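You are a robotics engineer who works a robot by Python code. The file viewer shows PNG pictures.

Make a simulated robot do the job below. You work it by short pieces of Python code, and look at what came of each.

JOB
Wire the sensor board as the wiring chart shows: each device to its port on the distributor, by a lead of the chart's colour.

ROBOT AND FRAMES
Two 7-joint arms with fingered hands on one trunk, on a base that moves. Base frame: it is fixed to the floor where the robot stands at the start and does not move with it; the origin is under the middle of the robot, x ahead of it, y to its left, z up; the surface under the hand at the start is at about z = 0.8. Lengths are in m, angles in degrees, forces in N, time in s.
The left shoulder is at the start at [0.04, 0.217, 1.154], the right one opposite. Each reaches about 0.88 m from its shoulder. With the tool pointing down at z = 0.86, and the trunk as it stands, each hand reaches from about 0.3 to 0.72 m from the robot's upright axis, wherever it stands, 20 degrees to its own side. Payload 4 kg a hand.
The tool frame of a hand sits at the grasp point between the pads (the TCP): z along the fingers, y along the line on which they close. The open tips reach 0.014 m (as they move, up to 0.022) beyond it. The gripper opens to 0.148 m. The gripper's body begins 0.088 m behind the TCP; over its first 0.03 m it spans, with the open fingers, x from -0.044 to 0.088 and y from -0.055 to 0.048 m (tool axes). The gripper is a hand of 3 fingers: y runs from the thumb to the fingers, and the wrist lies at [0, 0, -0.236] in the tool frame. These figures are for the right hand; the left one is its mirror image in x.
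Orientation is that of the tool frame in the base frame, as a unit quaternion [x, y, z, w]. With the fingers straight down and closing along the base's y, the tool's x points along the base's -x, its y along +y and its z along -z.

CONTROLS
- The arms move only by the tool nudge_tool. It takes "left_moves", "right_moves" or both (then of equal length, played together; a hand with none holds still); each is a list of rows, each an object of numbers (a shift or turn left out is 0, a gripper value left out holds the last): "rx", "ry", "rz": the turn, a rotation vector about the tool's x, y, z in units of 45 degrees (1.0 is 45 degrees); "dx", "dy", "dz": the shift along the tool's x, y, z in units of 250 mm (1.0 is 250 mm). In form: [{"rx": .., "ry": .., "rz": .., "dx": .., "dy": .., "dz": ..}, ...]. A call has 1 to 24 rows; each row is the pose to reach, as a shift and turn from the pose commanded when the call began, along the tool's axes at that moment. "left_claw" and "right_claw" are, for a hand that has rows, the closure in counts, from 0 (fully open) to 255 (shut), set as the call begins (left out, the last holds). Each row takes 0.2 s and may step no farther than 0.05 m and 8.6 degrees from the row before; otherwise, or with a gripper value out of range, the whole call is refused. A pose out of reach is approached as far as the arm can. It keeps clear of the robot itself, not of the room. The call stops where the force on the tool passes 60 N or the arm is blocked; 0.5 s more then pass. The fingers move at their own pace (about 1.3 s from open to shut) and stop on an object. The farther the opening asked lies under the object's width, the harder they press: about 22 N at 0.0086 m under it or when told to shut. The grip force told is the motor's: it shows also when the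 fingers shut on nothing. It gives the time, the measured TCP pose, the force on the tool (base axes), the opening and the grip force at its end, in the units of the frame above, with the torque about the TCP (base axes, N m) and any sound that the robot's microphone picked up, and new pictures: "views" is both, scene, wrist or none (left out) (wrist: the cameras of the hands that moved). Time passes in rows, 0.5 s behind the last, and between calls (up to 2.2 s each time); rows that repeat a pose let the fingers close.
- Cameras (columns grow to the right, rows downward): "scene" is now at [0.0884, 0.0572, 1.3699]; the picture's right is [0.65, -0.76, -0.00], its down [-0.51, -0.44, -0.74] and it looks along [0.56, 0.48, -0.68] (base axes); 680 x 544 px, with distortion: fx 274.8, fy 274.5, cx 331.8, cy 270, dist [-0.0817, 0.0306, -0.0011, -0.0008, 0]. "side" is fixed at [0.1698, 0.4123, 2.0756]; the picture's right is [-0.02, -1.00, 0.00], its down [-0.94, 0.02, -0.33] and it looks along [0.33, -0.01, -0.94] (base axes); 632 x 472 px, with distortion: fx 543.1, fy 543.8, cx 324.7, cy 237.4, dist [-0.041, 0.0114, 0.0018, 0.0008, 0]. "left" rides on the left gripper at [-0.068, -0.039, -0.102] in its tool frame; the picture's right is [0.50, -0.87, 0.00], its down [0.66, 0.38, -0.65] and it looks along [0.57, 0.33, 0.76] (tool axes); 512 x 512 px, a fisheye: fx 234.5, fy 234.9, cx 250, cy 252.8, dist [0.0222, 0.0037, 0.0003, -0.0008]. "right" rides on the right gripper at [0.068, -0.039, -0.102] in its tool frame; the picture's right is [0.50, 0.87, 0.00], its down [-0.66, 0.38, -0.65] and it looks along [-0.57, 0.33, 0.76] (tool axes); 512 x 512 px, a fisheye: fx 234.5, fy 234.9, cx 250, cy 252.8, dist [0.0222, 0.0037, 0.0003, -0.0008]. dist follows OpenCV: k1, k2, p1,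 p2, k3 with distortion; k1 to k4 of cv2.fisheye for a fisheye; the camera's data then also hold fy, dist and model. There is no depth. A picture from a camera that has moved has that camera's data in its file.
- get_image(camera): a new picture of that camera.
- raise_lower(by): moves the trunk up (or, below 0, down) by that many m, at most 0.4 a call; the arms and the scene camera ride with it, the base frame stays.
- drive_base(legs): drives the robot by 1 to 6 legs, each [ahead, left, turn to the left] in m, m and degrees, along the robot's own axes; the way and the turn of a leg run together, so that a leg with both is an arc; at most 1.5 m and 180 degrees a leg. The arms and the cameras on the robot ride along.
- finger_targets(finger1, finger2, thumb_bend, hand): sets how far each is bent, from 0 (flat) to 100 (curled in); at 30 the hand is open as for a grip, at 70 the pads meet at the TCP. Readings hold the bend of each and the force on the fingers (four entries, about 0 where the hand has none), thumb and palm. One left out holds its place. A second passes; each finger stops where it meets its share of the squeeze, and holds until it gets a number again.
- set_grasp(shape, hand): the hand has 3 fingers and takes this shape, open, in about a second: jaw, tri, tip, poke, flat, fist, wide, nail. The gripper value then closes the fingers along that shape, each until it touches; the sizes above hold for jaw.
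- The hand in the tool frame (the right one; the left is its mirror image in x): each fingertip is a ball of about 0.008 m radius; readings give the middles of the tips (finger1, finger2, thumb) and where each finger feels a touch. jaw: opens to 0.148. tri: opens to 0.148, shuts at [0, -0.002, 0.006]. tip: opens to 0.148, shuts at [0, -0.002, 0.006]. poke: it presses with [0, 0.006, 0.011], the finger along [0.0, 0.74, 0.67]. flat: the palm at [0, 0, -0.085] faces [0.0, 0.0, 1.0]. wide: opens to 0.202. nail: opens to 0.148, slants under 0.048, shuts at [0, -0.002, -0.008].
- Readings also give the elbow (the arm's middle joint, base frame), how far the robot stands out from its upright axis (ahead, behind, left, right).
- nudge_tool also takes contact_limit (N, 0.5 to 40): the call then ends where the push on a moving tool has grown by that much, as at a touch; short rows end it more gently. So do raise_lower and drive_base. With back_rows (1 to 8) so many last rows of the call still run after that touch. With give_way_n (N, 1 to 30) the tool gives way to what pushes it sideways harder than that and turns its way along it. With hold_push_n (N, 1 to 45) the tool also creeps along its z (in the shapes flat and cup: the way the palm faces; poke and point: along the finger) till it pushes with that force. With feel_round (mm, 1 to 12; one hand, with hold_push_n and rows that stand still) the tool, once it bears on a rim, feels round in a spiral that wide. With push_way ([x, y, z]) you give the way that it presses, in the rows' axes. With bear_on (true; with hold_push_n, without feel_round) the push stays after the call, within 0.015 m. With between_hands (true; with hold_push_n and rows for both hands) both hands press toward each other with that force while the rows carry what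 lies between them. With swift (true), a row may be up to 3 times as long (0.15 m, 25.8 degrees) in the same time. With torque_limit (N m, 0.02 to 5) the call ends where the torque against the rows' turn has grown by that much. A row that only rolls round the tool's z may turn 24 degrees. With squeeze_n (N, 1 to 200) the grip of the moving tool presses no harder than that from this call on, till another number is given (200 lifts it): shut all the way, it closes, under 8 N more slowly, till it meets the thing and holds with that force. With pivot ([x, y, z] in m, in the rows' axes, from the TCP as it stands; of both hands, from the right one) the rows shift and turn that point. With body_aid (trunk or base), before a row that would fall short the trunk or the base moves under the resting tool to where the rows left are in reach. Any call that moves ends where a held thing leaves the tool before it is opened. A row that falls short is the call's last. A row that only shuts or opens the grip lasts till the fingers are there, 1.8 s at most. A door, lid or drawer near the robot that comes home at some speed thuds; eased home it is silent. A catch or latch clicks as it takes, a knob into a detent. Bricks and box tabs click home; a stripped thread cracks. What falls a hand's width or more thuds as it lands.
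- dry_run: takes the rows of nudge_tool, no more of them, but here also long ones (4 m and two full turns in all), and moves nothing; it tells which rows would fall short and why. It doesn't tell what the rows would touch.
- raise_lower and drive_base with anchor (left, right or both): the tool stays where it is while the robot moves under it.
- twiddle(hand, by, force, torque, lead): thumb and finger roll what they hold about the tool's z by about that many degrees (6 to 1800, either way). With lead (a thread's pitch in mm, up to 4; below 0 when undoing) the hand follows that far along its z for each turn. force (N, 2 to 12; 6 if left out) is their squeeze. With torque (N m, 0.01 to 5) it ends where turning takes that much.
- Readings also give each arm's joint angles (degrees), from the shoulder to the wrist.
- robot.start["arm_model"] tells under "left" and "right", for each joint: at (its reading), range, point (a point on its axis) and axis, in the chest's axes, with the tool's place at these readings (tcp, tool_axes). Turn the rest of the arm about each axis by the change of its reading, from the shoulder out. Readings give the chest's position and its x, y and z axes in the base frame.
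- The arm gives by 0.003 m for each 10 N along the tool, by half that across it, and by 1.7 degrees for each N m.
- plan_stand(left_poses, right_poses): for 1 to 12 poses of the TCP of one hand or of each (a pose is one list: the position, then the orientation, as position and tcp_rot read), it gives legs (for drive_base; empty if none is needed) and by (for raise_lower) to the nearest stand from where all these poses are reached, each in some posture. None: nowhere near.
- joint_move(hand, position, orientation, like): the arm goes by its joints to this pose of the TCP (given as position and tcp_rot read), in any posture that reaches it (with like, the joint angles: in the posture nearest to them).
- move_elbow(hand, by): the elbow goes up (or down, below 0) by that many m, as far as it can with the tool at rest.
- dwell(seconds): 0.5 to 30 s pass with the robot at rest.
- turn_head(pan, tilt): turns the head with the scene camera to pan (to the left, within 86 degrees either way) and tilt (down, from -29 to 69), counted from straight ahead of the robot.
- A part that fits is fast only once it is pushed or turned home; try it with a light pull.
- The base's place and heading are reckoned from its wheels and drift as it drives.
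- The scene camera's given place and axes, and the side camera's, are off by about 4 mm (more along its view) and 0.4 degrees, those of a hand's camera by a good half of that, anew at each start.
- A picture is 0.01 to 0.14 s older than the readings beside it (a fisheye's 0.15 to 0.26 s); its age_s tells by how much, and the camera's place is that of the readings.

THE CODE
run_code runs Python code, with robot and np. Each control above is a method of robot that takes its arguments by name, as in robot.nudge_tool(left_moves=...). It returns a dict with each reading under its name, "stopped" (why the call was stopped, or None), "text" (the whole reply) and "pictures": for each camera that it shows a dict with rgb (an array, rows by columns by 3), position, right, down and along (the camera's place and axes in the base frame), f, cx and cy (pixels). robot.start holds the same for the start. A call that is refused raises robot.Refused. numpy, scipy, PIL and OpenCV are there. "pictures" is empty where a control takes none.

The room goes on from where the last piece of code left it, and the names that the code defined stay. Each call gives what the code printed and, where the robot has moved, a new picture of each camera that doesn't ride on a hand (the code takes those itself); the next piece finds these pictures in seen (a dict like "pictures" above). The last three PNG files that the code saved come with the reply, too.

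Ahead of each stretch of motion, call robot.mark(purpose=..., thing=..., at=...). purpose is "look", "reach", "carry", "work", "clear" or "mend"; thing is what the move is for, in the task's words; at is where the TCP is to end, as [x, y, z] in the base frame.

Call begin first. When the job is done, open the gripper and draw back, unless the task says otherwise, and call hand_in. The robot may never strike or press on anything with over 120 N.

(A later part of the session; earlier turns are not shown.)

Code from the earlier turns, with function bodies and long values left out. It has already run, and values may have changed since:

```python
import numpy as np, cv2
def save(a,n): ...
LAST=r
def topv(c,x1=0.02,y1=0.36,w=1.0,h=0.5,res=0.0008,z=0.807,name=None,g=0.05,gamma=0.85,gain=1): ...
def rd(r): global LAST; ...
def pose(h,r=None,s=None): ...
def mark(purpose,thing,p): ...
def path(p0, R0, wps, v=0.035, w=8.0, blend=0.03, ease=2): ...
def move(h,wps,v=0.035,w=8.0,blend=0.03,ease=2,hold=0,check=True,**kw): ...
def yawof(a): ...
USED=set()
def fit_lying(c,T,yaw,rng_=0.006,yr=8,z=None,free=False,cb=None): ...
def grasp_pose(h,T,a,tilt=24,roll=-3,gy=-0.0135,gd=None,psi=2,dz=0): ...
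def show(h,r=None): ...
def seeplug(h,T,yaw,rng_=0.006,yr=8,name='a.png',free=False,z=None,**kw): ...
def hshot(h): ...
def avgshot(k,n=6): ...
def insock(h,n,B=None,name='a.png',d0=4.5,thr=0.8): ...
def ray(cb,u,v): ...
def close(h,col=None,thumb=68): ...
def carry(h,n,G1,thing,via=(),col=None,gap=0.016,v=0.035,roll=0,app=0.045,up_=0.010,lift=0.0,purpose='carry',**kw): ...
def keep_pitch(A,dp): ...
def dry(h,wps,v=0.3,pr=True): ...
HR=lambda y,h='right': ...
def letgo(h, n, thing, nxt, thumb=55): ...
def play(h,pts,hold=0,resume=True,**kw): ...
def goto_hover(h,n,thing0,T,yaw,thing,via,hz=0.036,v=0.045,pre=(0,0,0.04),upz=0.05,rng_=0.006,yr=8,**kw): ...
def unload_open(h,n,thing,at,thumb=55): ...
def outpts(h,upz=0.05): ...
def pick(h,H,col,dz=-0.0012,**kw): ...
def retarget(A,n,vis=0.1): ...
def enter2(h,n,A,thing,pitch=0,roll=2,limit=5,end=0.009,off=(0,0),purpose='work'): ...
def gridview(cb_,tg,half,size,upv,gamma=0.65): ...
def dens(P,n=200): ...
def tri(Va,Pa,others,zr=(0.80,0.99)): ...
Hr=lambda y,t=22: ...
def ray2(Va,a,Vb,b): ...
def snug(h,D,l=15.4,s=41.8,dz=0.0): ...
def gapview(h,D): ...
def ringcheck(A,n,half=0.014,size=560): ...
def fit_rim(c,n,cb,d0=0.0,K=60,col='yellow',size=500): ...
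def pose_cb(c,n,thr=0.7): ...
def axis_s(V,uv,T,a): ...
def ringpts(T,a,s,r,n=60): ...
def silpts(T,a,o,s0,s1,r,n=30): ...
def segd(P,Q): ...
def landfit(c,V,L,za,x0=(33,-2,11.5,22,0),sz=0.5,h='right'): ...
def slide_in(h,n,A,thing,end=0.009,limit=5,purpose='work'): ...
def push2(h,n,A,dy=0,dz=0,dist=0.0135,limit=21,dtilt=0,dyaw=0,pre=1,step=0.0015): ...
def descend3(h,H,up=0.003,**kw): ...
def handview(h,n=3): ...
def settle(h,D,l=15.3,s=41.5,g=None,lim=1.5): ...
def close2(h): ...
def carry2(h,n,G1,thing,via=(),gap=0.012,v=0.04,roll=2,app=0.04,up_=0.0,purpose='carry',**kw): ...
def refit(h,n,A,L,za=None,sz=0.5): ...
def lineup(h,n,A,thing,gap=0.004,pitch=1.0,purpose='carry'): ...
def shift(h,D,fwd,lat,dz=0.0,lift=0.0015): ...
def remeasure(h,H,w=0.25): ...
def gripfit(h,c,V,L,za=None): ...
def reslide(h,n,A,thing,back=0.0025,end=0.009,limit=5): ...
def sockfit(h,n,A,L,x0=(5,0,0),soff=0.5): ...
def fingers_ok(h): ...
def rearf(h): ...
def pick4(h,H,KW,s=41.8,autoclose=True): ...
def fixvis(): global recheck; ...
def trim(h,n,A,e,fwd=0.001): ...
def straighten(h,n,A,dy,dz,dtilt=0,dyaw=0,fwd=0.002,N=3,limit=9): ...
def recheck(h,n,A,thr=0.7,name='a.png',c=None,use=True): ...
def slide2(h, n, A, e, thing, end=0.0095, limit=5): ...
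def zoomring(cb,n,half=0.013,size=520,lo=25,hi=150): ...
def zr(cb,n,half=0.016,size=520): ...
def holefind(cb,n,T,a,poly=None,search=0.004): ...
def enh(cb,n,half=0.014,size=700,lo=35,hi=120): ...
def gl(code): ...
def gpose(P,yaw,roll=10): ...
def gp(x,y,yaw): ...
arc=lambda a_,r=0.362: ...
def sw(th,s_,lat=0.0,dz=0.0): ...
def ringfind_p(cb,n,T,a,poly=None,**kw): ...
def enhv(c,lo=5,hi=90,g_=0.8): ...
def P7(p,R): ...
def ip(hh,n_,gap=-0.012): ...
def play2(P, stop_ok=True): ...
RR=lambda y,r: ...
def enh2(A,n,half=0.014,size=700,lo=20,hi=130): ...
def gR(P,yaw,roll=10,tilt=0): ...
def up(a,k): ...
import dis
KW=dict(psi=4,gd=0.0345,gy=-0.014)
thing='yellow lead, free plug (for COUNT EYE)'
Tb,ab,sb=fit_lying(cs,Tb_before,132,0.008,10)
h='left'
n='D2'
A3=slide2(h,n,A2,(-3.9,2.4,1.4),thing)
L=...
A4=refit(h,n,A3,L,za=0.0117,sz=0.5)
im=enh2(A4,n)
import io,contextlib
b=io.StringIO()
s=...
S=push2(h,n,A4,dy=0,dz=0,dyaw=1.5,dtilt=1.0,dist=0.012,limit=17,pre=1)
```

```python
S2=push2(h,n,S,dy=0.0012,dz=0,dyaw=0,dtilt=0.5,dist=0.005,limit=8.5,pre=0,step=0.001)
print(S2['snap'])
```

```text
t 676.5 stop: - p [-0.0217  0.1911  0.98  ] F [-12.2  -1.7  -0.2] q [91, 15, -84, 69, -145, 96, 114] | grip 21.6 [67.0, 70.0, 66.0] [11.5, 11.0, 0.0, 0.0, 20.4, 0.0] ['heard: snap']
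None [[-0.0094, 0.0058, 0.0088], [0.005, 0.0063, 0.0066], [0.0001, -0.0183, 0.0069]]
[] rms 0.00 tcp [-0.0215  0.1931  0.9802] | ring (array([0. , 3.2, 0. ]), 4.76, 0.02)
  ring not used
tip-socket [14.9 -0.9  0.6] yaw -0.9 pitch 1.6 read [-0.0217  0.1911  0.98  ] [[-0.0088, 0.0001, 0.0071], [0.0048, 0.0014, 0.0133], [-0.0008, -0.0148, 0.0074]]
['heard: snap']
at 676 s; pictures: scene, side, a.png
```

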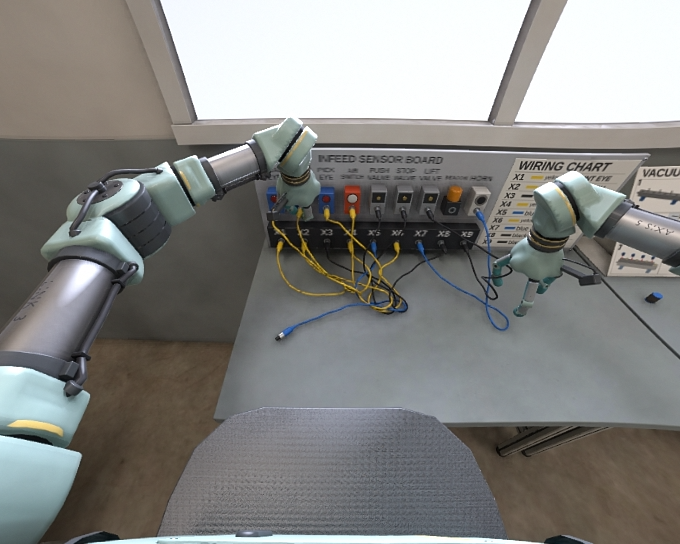

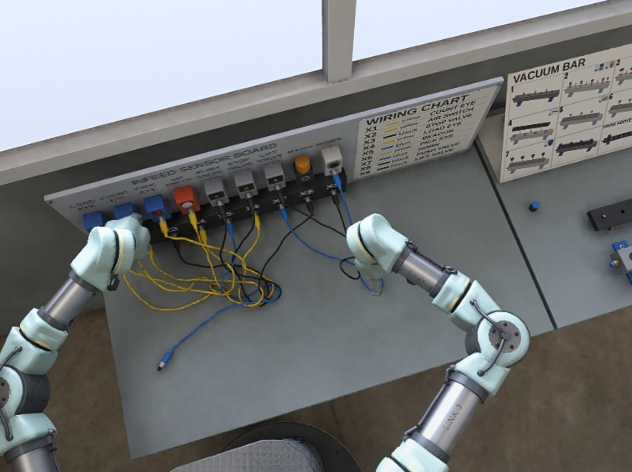

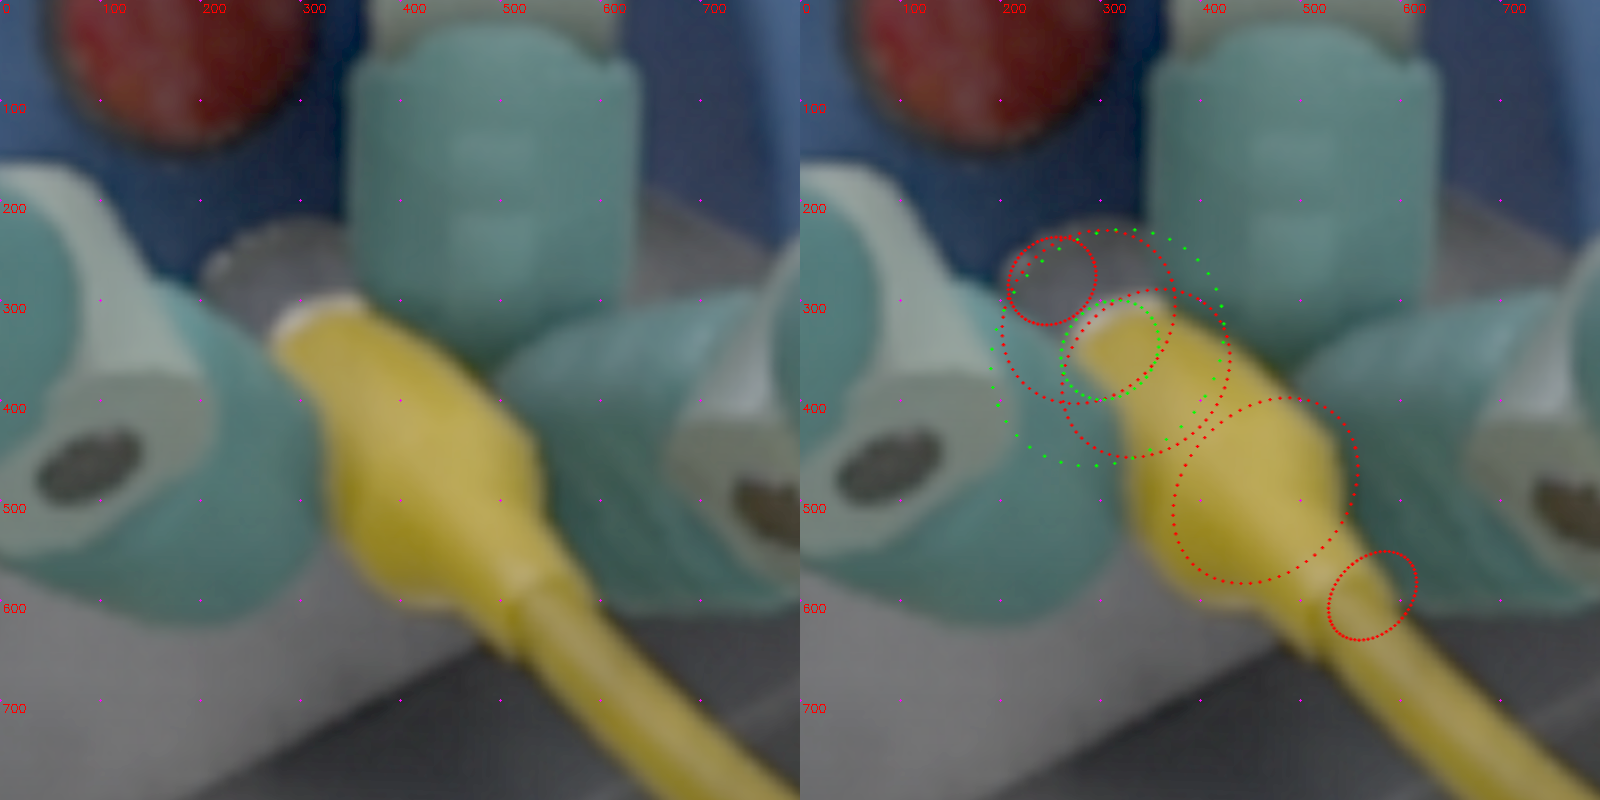

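```python
park=np.array([-0.36,0.46,1.06]); Rp=HR(-35,h)
p,Rr=pose(h)
dry(h,[(p+np.array([-0.02,0,0.045]),Rr),(np.array([-0.16,0.27,1.07]),HR(-10,h)),(park,Rp)])
unload_open(h,n,thing,park)
pts=outpts(h,0.04)
pts=list(pts)+list(path(pts[-1][0],pts[-1][1],[(np.array([-0.16,0.27,1.07]),HR(-10,h)),(park,Rp)],v=0.04,blend=0.05,ease=2))
r=play(h,pts,0,resume='empty')
print(USED)
```

```text
4 every row is in reach
t 677.2 stop: - p [-0.0227  0.1903  0.9809] F [-0.   0.9 -1.2] q [91, 15, -84, 71, -146, 97, 115] | grip 20.8 [67.0, 70.0, 66.0] [11.2, 9.5, 0.0, 0.0, 21.2, 0.0] []
t 678.6 stop: - p [-0.0245  0.1902  0.9814] F [-0.7 -1.6  0.1] q [91, 15, -84, 71, -145, 96, 115] | grip 1.4 [69.0, 69.0, 54.0] [2.1, 0.0, 0.1, 0.0, 0.0, 0.1] []
t 683.4 stop: - p [-0.3595  0.4623  1.059 ] F [0.5 0.3 0.7] q [99, 85, -71, 130, -109, 106, 68] | grip 0.0 [70.0, 70.0, 55.0] [0.0, 0.0, 0.0, 0.0, 0.0, 0.0] []
{'D1', 'X5', 'X4', 'D3', 'X8', 'X3', 'D7', 'D5', 'X7', 'D9', 'D2', 'X9', 'X6', 'D4', 'D6', 'X2', 'X1'}
at 683 s; pictures: scene, side
```

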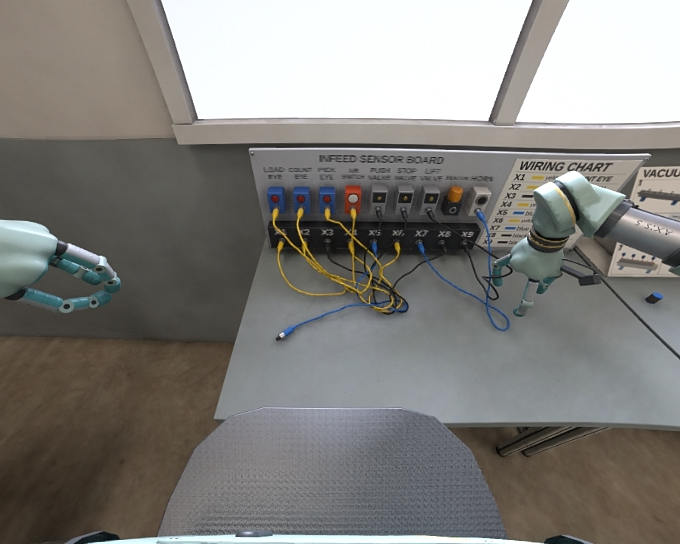

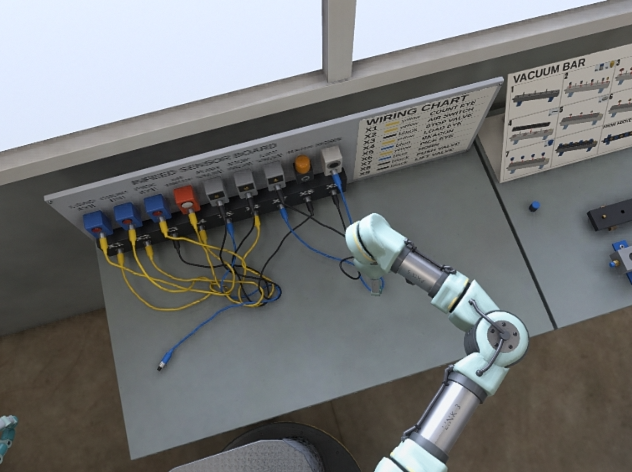

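```python
h='right'; n='D8'
cs=avgshot('scene',12); cd=avgshot('side',12)
save(up(np.asarray(cs['rgb']).astype(np.uint8)[215:350,265:435],7),'sc.png')
t=topv(cd,x1=0.0,y1=0.28,w=0.42,h=0.32,res=0.00035,name='tv.png')
c3=hshot('right'); save(up(np.asarray(c3['rgb']).astype(np.uint8),1.8),'hr.png')
```

```text
at 683 s; pictures: sc.png, tv.png, hr.png
```

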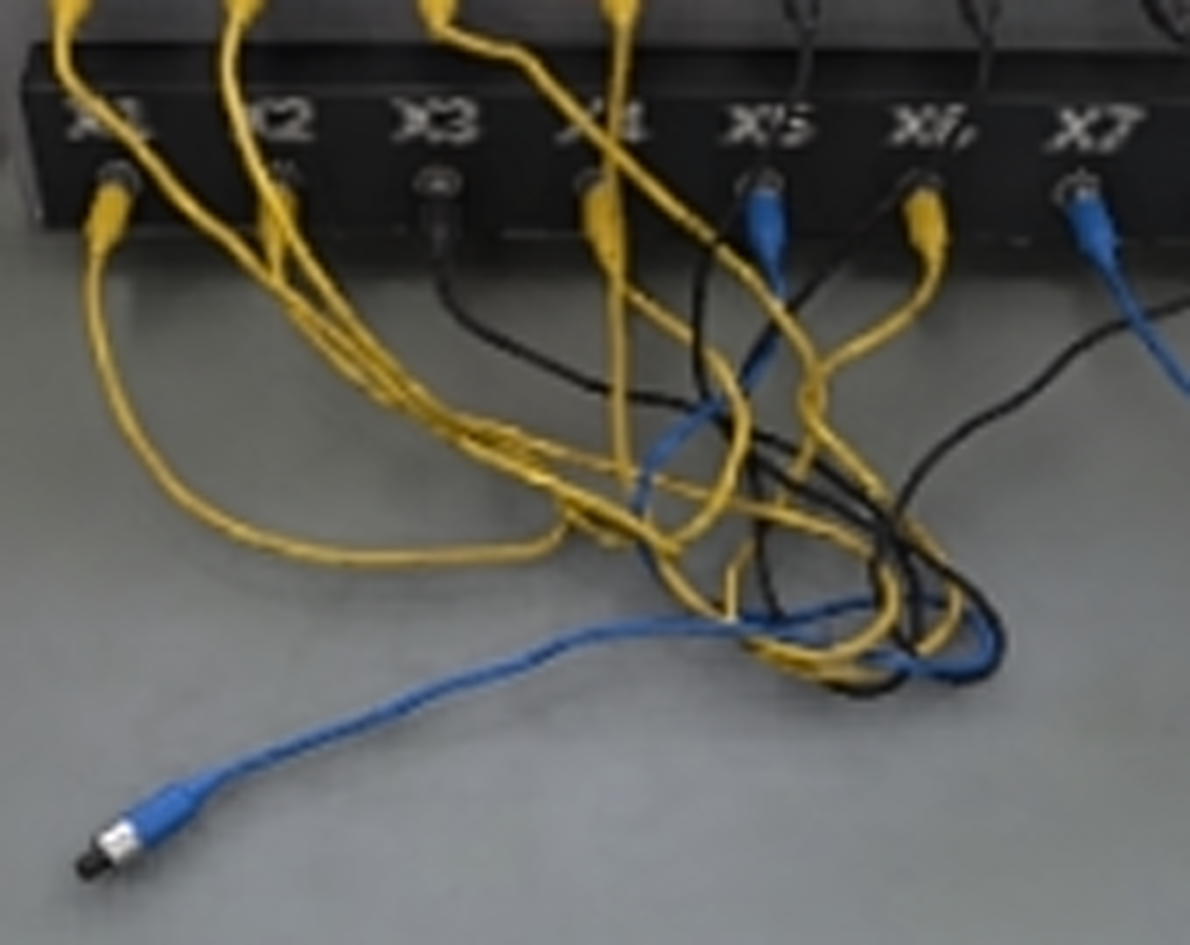

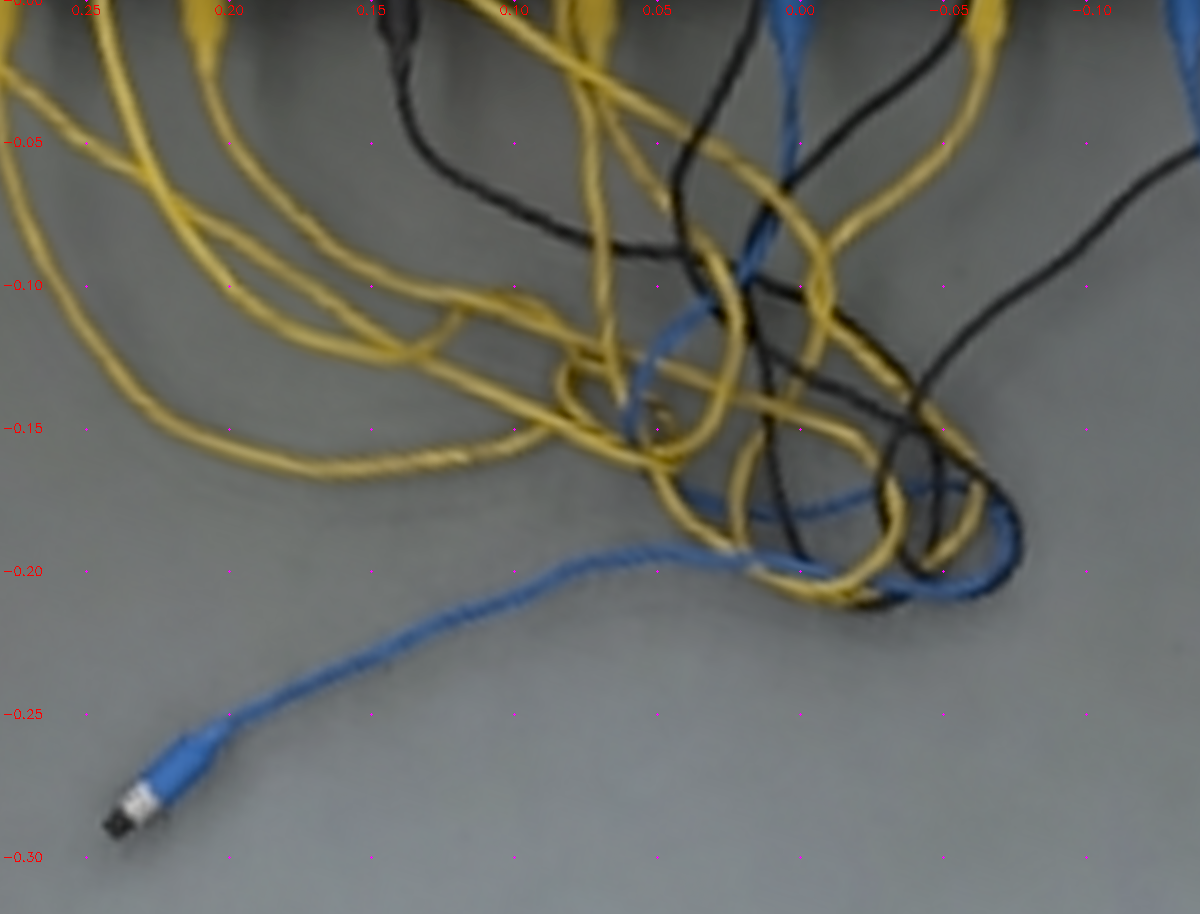

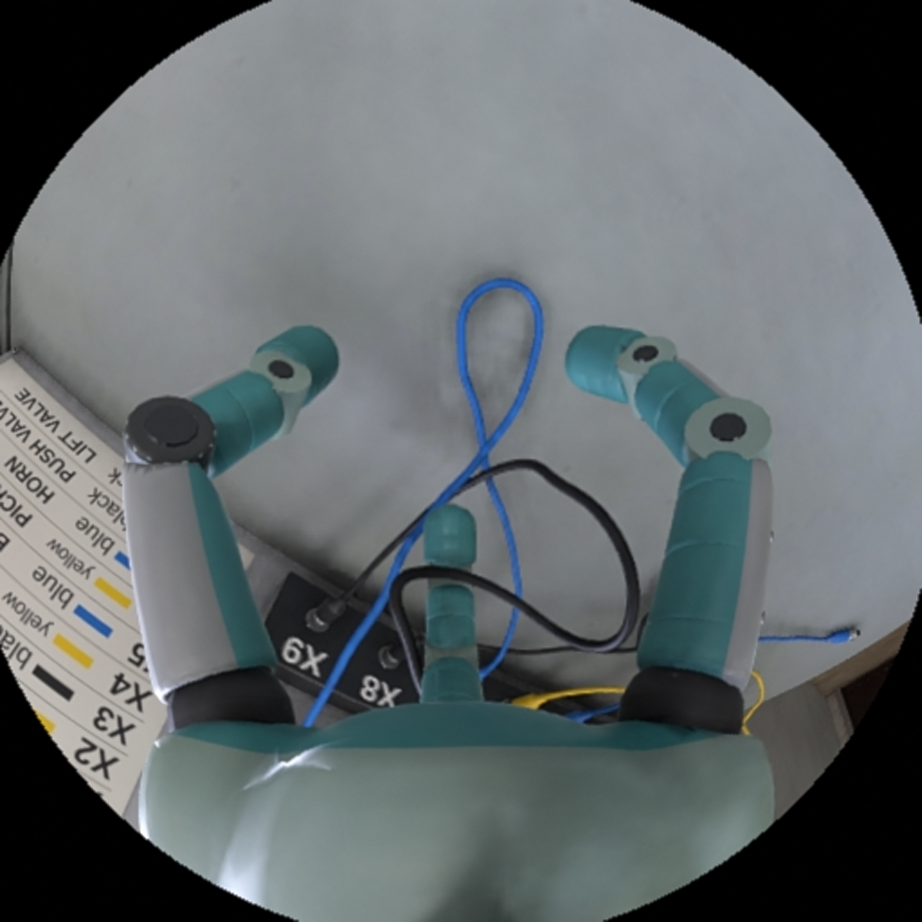

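```python
thing='blue lead, free plug (for BEACON)'
p,Rr=pose(h)
w1=(np.array([-0.222,-0.275,0.945]),HR(12,h)); w2=(np.array([-0.245,-0.215,1.0]),HR(35,h))
dry(h,[w1,w2])
mark('clear','black lead (its loop, held aside)',w2[0])
pts=path(p,Rr,[w1,w2],v=0.018,w=6.0,blend=0.03,ease=1)
r=play(h,pts,hold=1,right_claw=20)
c3=hshot('right'); save(up(np.asarray(c3['rgb']).astype(np.uint8),1.6),'hr.png')
c1=avgshot('scene',4); save(up(np.asarray(c1['rgb']).astype(np.uint8)[150:380,330:600],4),'sc.png')
```

```text
2 every row is in reach
t 686.1 stop: - p [-0.2447 -0.2149  1.0007] F [ 0.4 -0.6 -0.6] q [87, 71, -72, 117, -118, 96, 72] | grip 0.0 [33.0, 33.0, 33.0] [0.0, 0.0, 0.0, 0.0, 0.0, 0.1] []
at 686 s; pictures: scene, side, hr.png, sc.png
```

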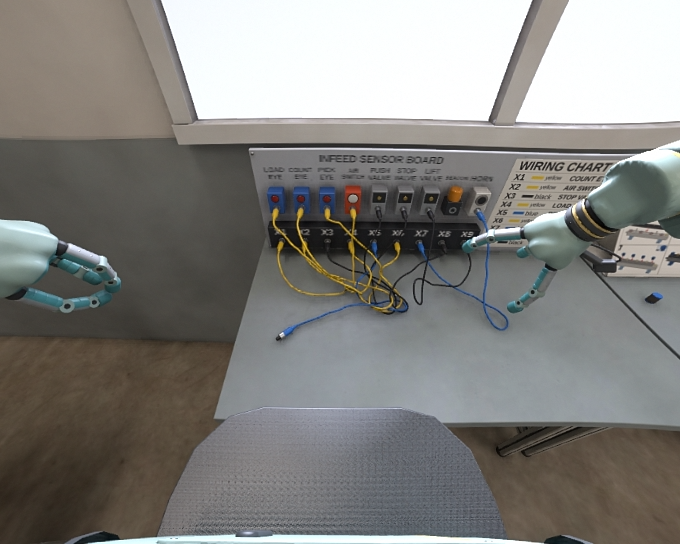

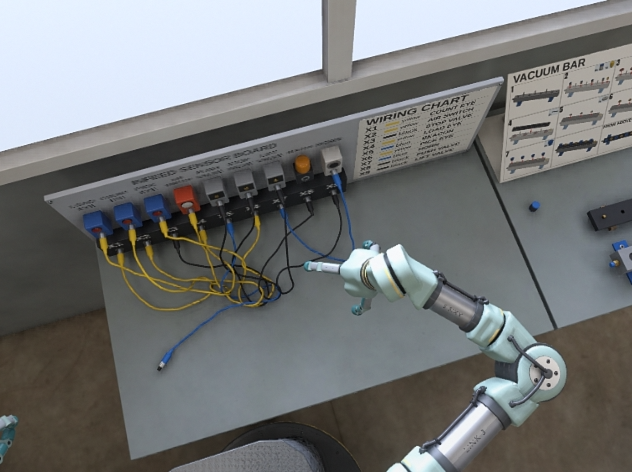

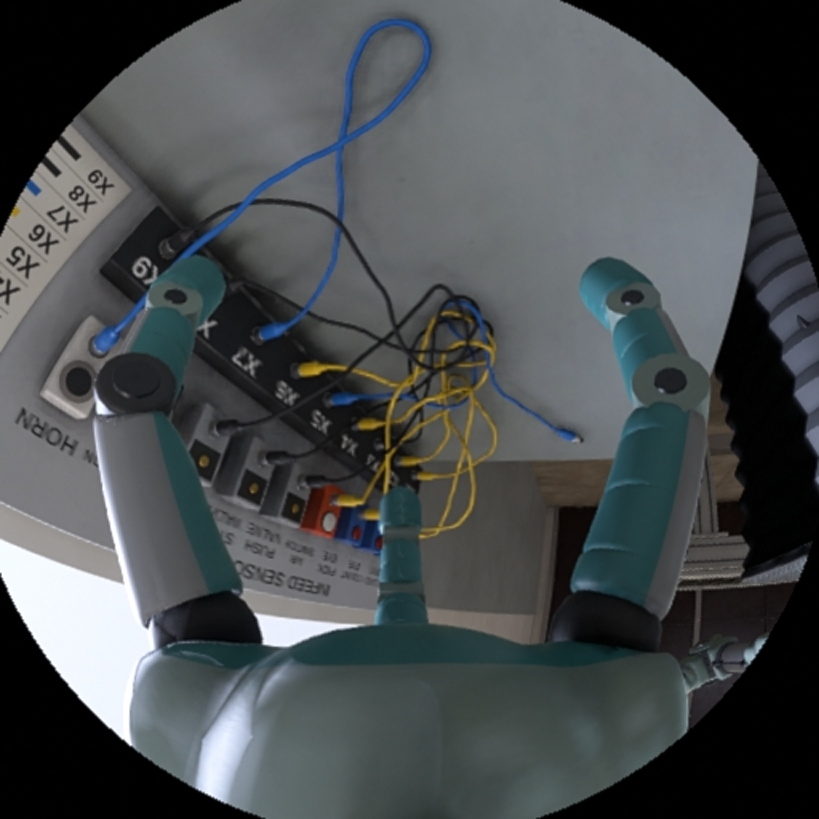

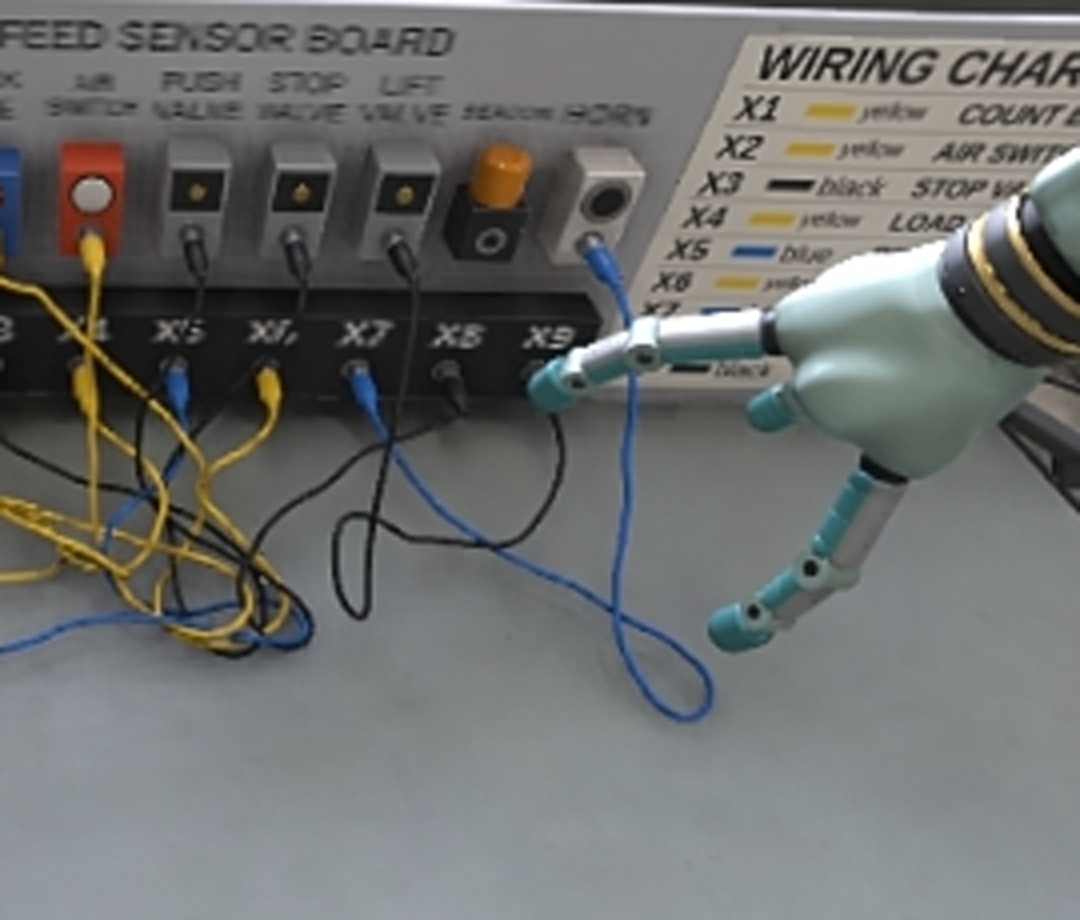

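```python
Tb,ab,sb=fit_lying(avgshot('scene',10),Tb,131,0.008,10); print(Tb,yawof(ab),sb)
gp_,gR_=grasp_pose(h,Tb,ab,**KW)
hov=gp_+np.array([0,0,0.038])
p,Rr=pose(h)
wps=[(np.array([-0.29,0.03,0.97]),HR(92,h)),(hov+np.array([0,-0.02,0.03]),gR_),(hov,gR_)]
dry(h,wps+[(gp_,gR_)])
mark('reach',thing,gp_)
pts=path(p,Rr,wps,v=0.04,blend=0.04,ease=2)
r=play(h,pts,hold=0,right_claw=158)
r=rd(robot.finger_targets(finger1=70,finger2=70,thumb_bend=55,hand=h)); show(h)
H=seeplug(h,Tb,yawof(ab),0.008,8,**KW)
print(fingers_ok(h))
```

```text
[-0.289   0.2418  0.807 ] 131.0762900137218 2.670370212513823
6 every row is in reach
t 690.6 stop: - p [-0.2769  0.2041  0.8556] F [ 0.7 -0.1  0.4] q [79, 10, -88, 84, -107, 88, 9] | grip 0.0 [55.0, 55.0, 55.0] [0.0, 0.0, 0.0, 0.0, 0.0, 0.0] []
t 691.9 stop: - p [-0.277   0.204   0.8555] F [-0.1  0.2 -0.1] q [79, 10, -88, 84, -107, 88, 9] | grip 0.1 [69.0, 69.0, 55.0] [0.1, 0.0, 0.0, 0.0, 0.1, 0.1] []
plug [-0.2931  0.2433  0.8073] yaw 132.8 pitch 0.0 s 2.65 []
True
at 692 s; pictures: scene, side, a.png
```

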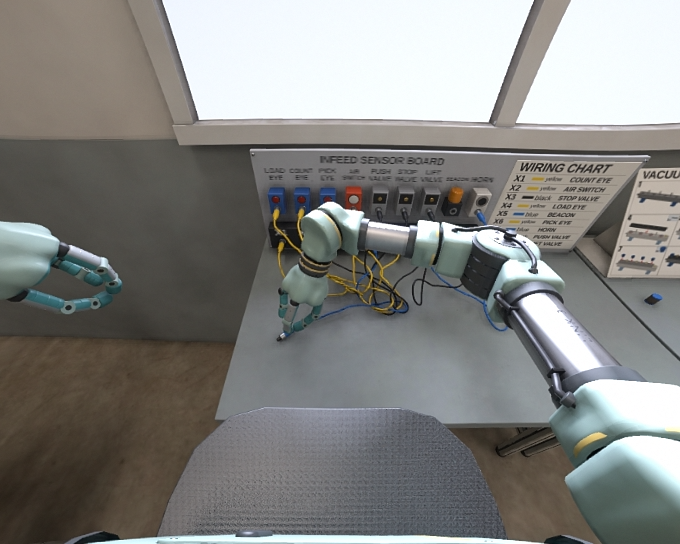

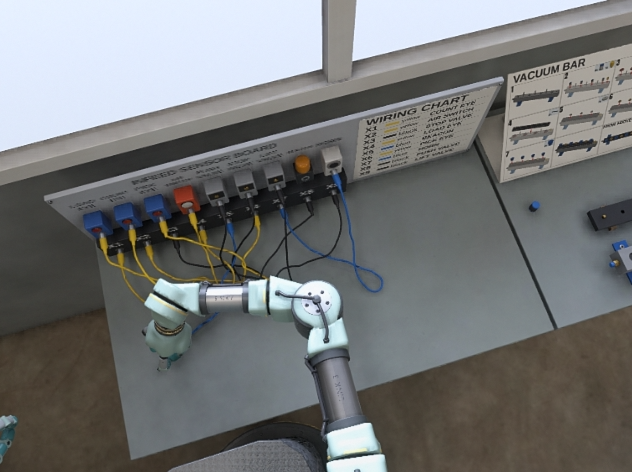

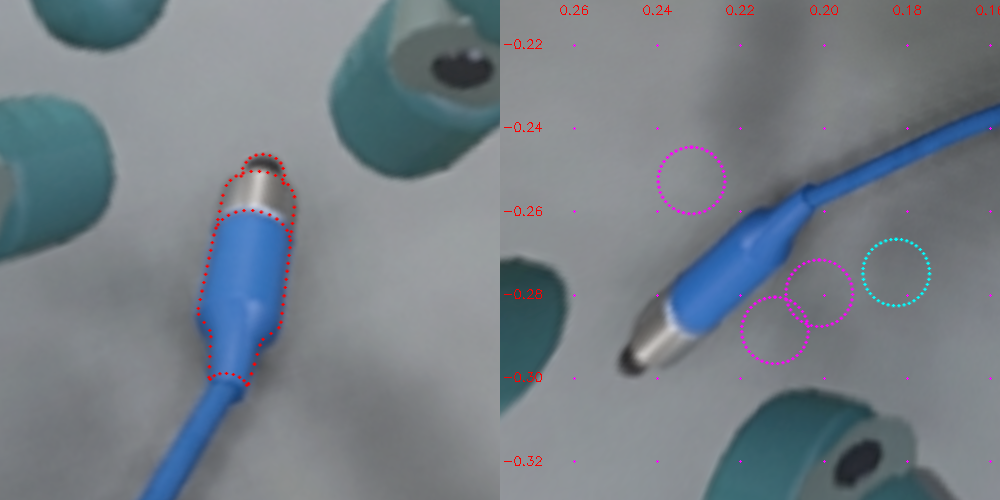

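```python
D,c,V=pick4(h,H,KW,s=40.5,autoclose=False)
print(rearf(h))
```

```text
t 693.2 stop: - p [-0.2786  0.206   0.8216] F [ 0.2 -0.4  0.1] q [77, 8, -90, 81, -108, 86, 6] | grip 0.0 [70.0, 70.0, 55.0] [0.0, 0.0, 0.0, 0.0, 0.0, 0.0] []
plug [-0.2919  0.2427  0.8067] yaw 131.5 s 2.48, axial vs before -1.3 tips s,l,u [[39.8, 18.4, 5.8], [25.9, 18.0, 11.9], [34.6, -22.2, 8.8]]
[[0.0082, 0.0045, 0.0061], [-0.0073, 0.0042, 0.0056], [-0.0003, -0.0365, 0.0063]] None
shift [ 2.9  1.4 -0. ] down to 7.6
t 694.9 stop: stopped in row 6 (right hand): the force on the tool changed by as much as  p [-0.2736  0.2101  0.8186] F [ 0.1 -0.1  0.7] q [76, 7, -90, 79, -108, 86, 5] | grip 0.0 [70.0, 69.0, 55.0] [1.6, 0.0, 0.1, 0.0, 0.1, 0.0] []
plug [-0.2921  0.2457  0.8061] yaw 132.3 s 2.43, axial vs before 2.0 tips s,l,u [[42.0, 14.7, 2.2], [28.1, 14.2, 8.3], [37.3, -25.9, 5.1]]
[[0.007, 0.0037, 0.0061], [-0.0083, 0.0041, 0.006], [-0.0003, -0.0365, 0.0063]] [[0.0045, 0.001, 0.0113], None, None]
NOT CLOSED
1.6
at 695 s; pictures: scene, side, a.png, b.png
```

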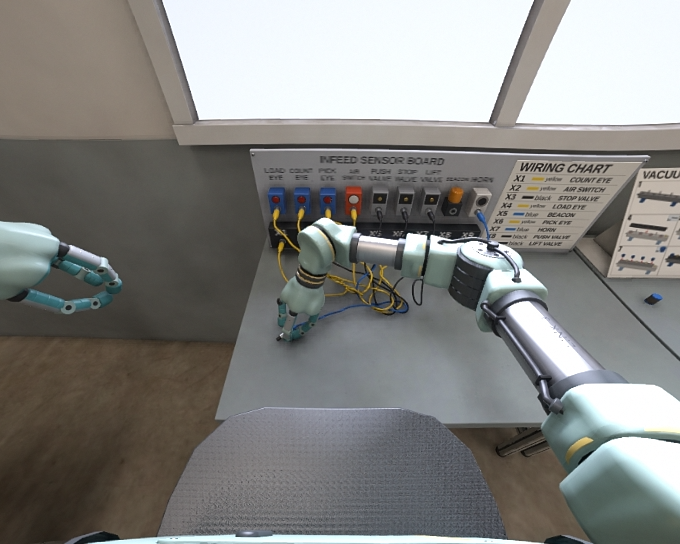

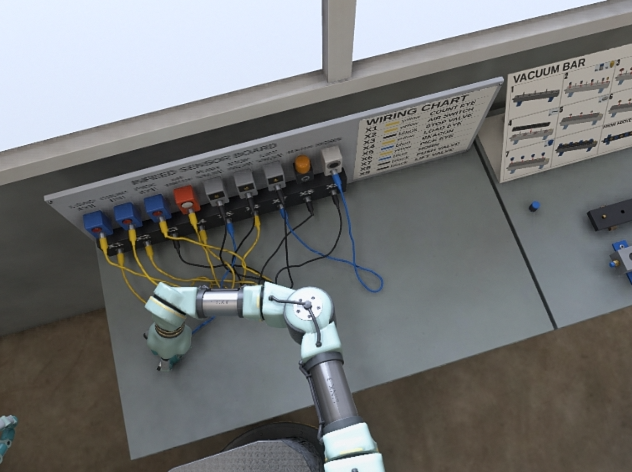

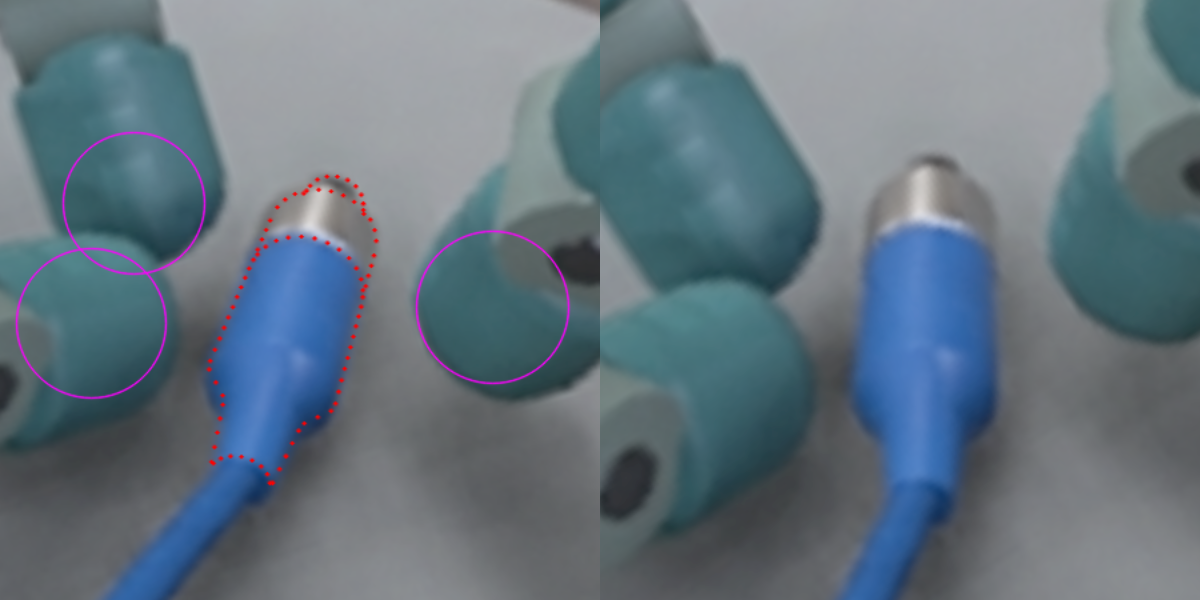

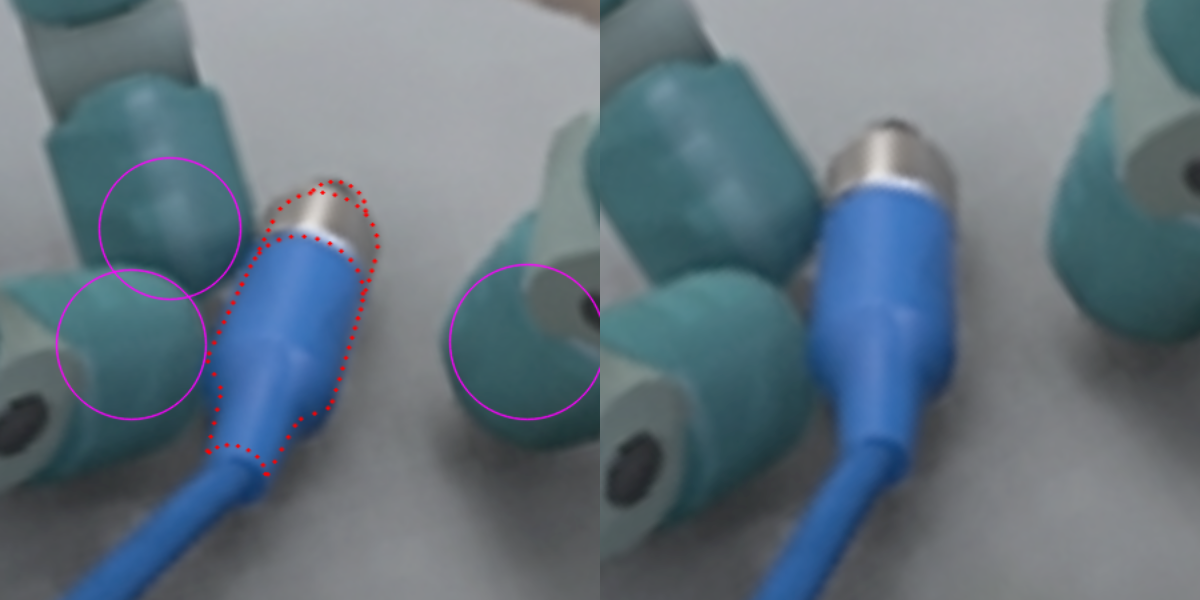

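```python
c,V=close2(h)
```

```text
t 696.2 stop: - p [-0.2746  0.2102  0.8191] F [0.7 0.3 2. ] q [76, 8, -90, 80, -108, 86, 5] | grip 22.7 [68.0, 68.0, 68.0] [14.6, 9.0, 0.0, 0.0, 21.1, 0.0] []
[[0.0071, 0.0095, 0.0071], [-0.0078, 0.0085, 0.0071], [-0.0002, -0.0156, 0.0082]] [[0.0071, 0.0042, 0.0095], [-0.0084, 0.0043, 0.0129], [0.0004, -0.0107, 0.0089]] tz 0.0104
at 696 s; pictures: scene, side, a.png
```

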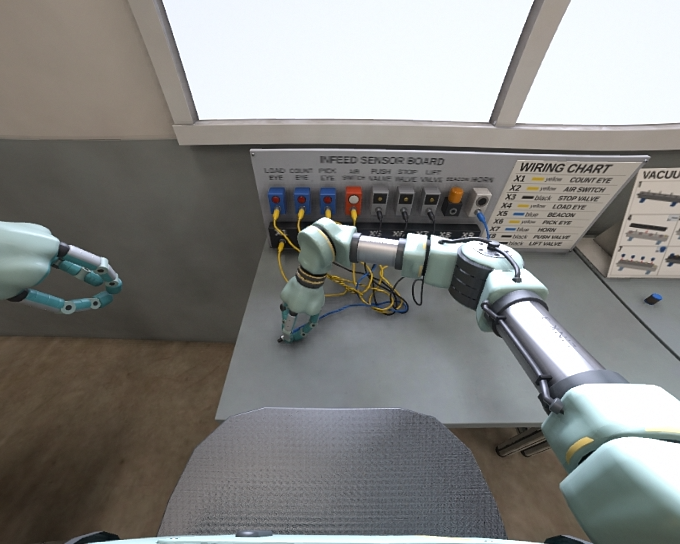

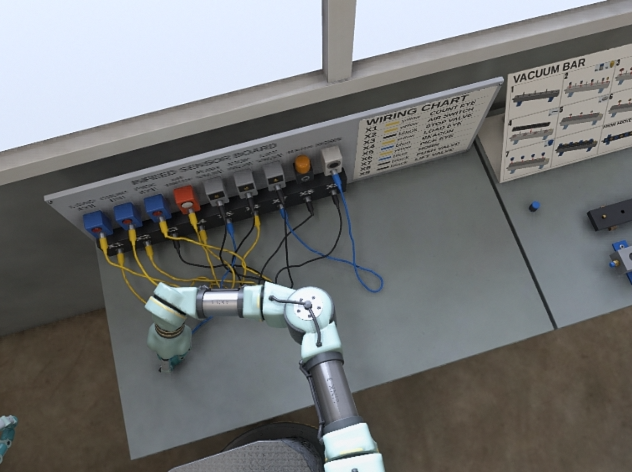

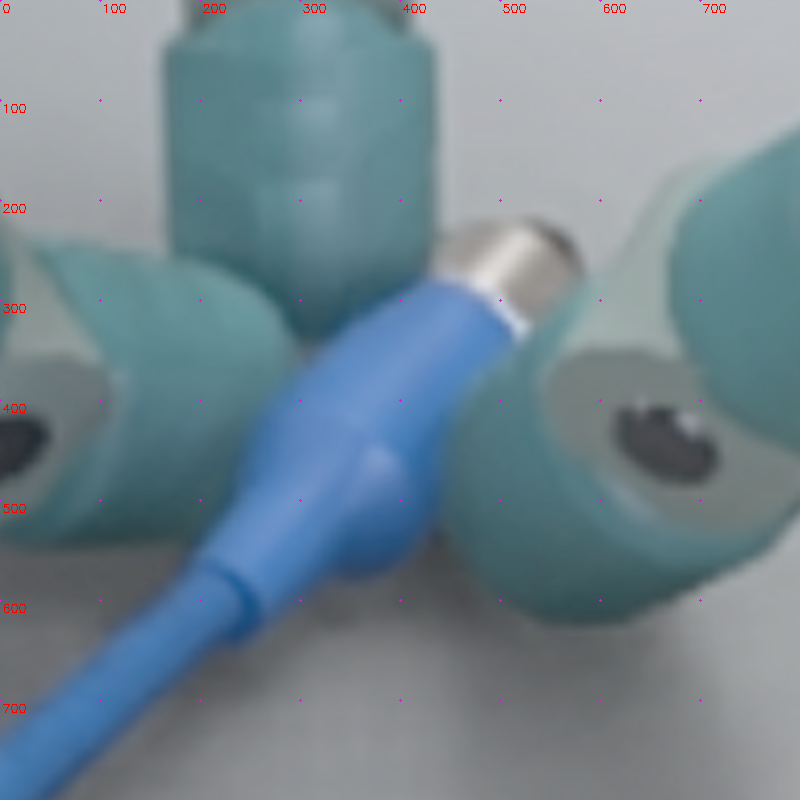

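```python
L=dict(boot=[(192,562),(212,560),(238,574),(256,598),(259,622)],bound=[(428,281),(455,284),(485,300),(507,325),(515,343)],nut=[(462,226),(495,219),(535,227),(565,250),(580,278)],nose=[(535,219),(562,232),(578,256)],sh=[(335,577),(365,578),(395,563),(420,533)])
G1=gripfit(h,c,V,L,za=0.0118)
p,Rr=pose(h)
wps=[(p+np.array([0.003,-0.005,0.035]),Rr),(np.array([-0.29,0.11,0.94]),HR(112,h)),(np.array([-0.24,-0.02,1.0]),HR(55,h)),(np.array([-0.17,-0.115,1.005]),HR(5,h))]
dry(h,wps)
```

```text
s0,y,za,tilt,yaw [31.5 -2.9 11.7 23.2  0.7] cost 3.8 sd [0.4 0.2 0.5 0.4 0.3] Tt [-29.   -2.5  24.2] reach 36.1
pitch 0.6
6 every row is in reach
at 696 s; pictures: scene, side, b.png
```

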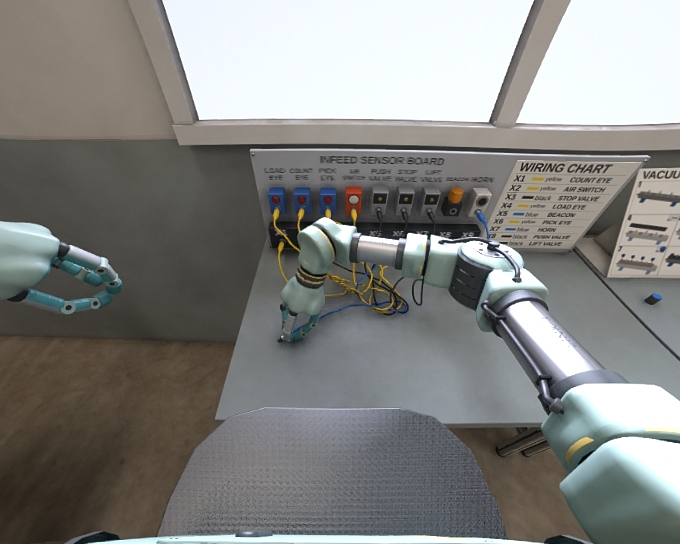

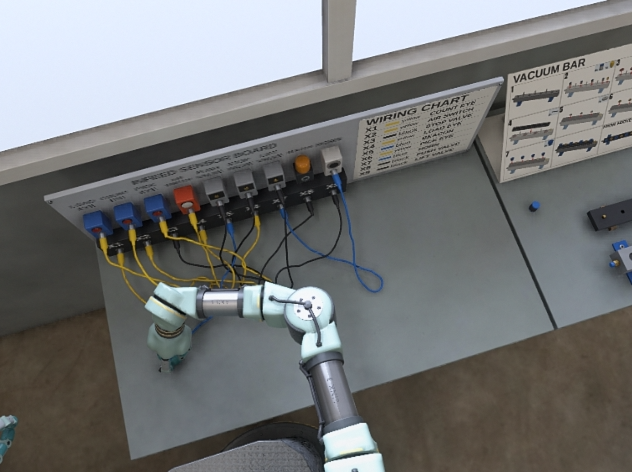

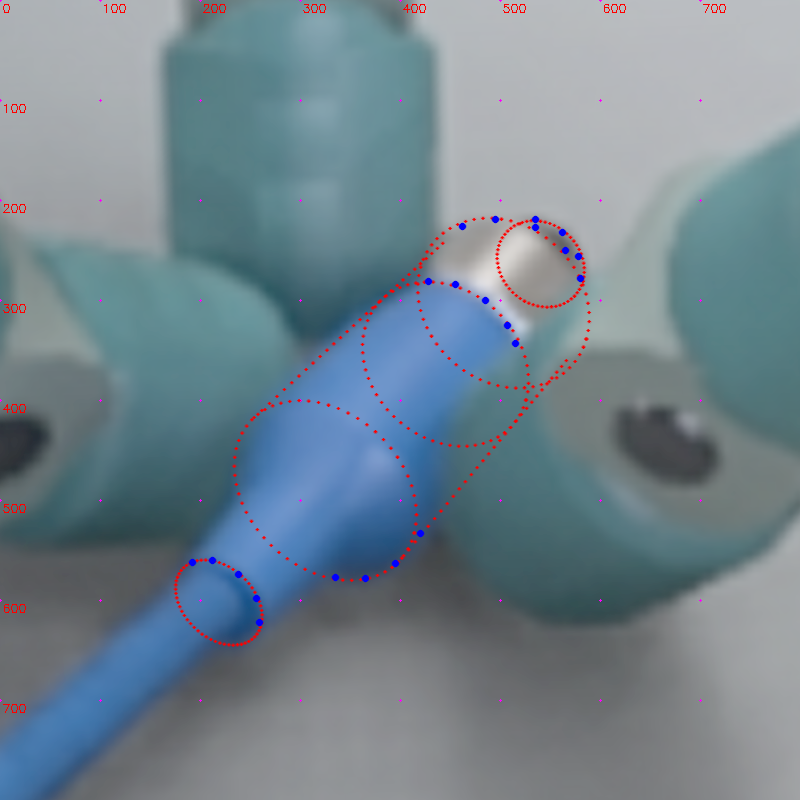

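```python
wps=[(p+np.array([0.003,-0.005,0.035]),Rr),(np.array([-0.285,0.11,0.93]),HR(112,h)),(np.array([-0.245,-0.01,0.975]),HR(58,h)),(np.array([-0.19,-0.105,0.975]),HR(8,h))]
dry(h,wps)
mark('carry',thing,wps[-1][0])
r=move(h,wps,v=0.03,blend=0.04,ease=2,hold=2); show(h); print(LAST.get('right_mean force'))
c3=hshot(h); save(up(np.asarray(c3['rgb']).astype(np.uint8),1.8),'hr.png')
c1=avgshot('scene',6); save(up(np.asarray(c1['rgb']).astype(np.uint8)[170:350,300:520],5),'sc.png')
```

```text
6 every row is in reach
t 700.7 stop: - p [-0.1901 -0.1091  0.9737] F [ 0.   0.2 -0.1] q [86, 49, -77, 116, -142, 106, 115] | grip 20.4 [68.0, 68.0, 68.0] [11.4, 9.5, 0.0, 0.0, 20.4, 0.0] []
[-0.06, 0.23, -0.12]
at 701 s; pictures: scene, side, hr.png, sc.png
```

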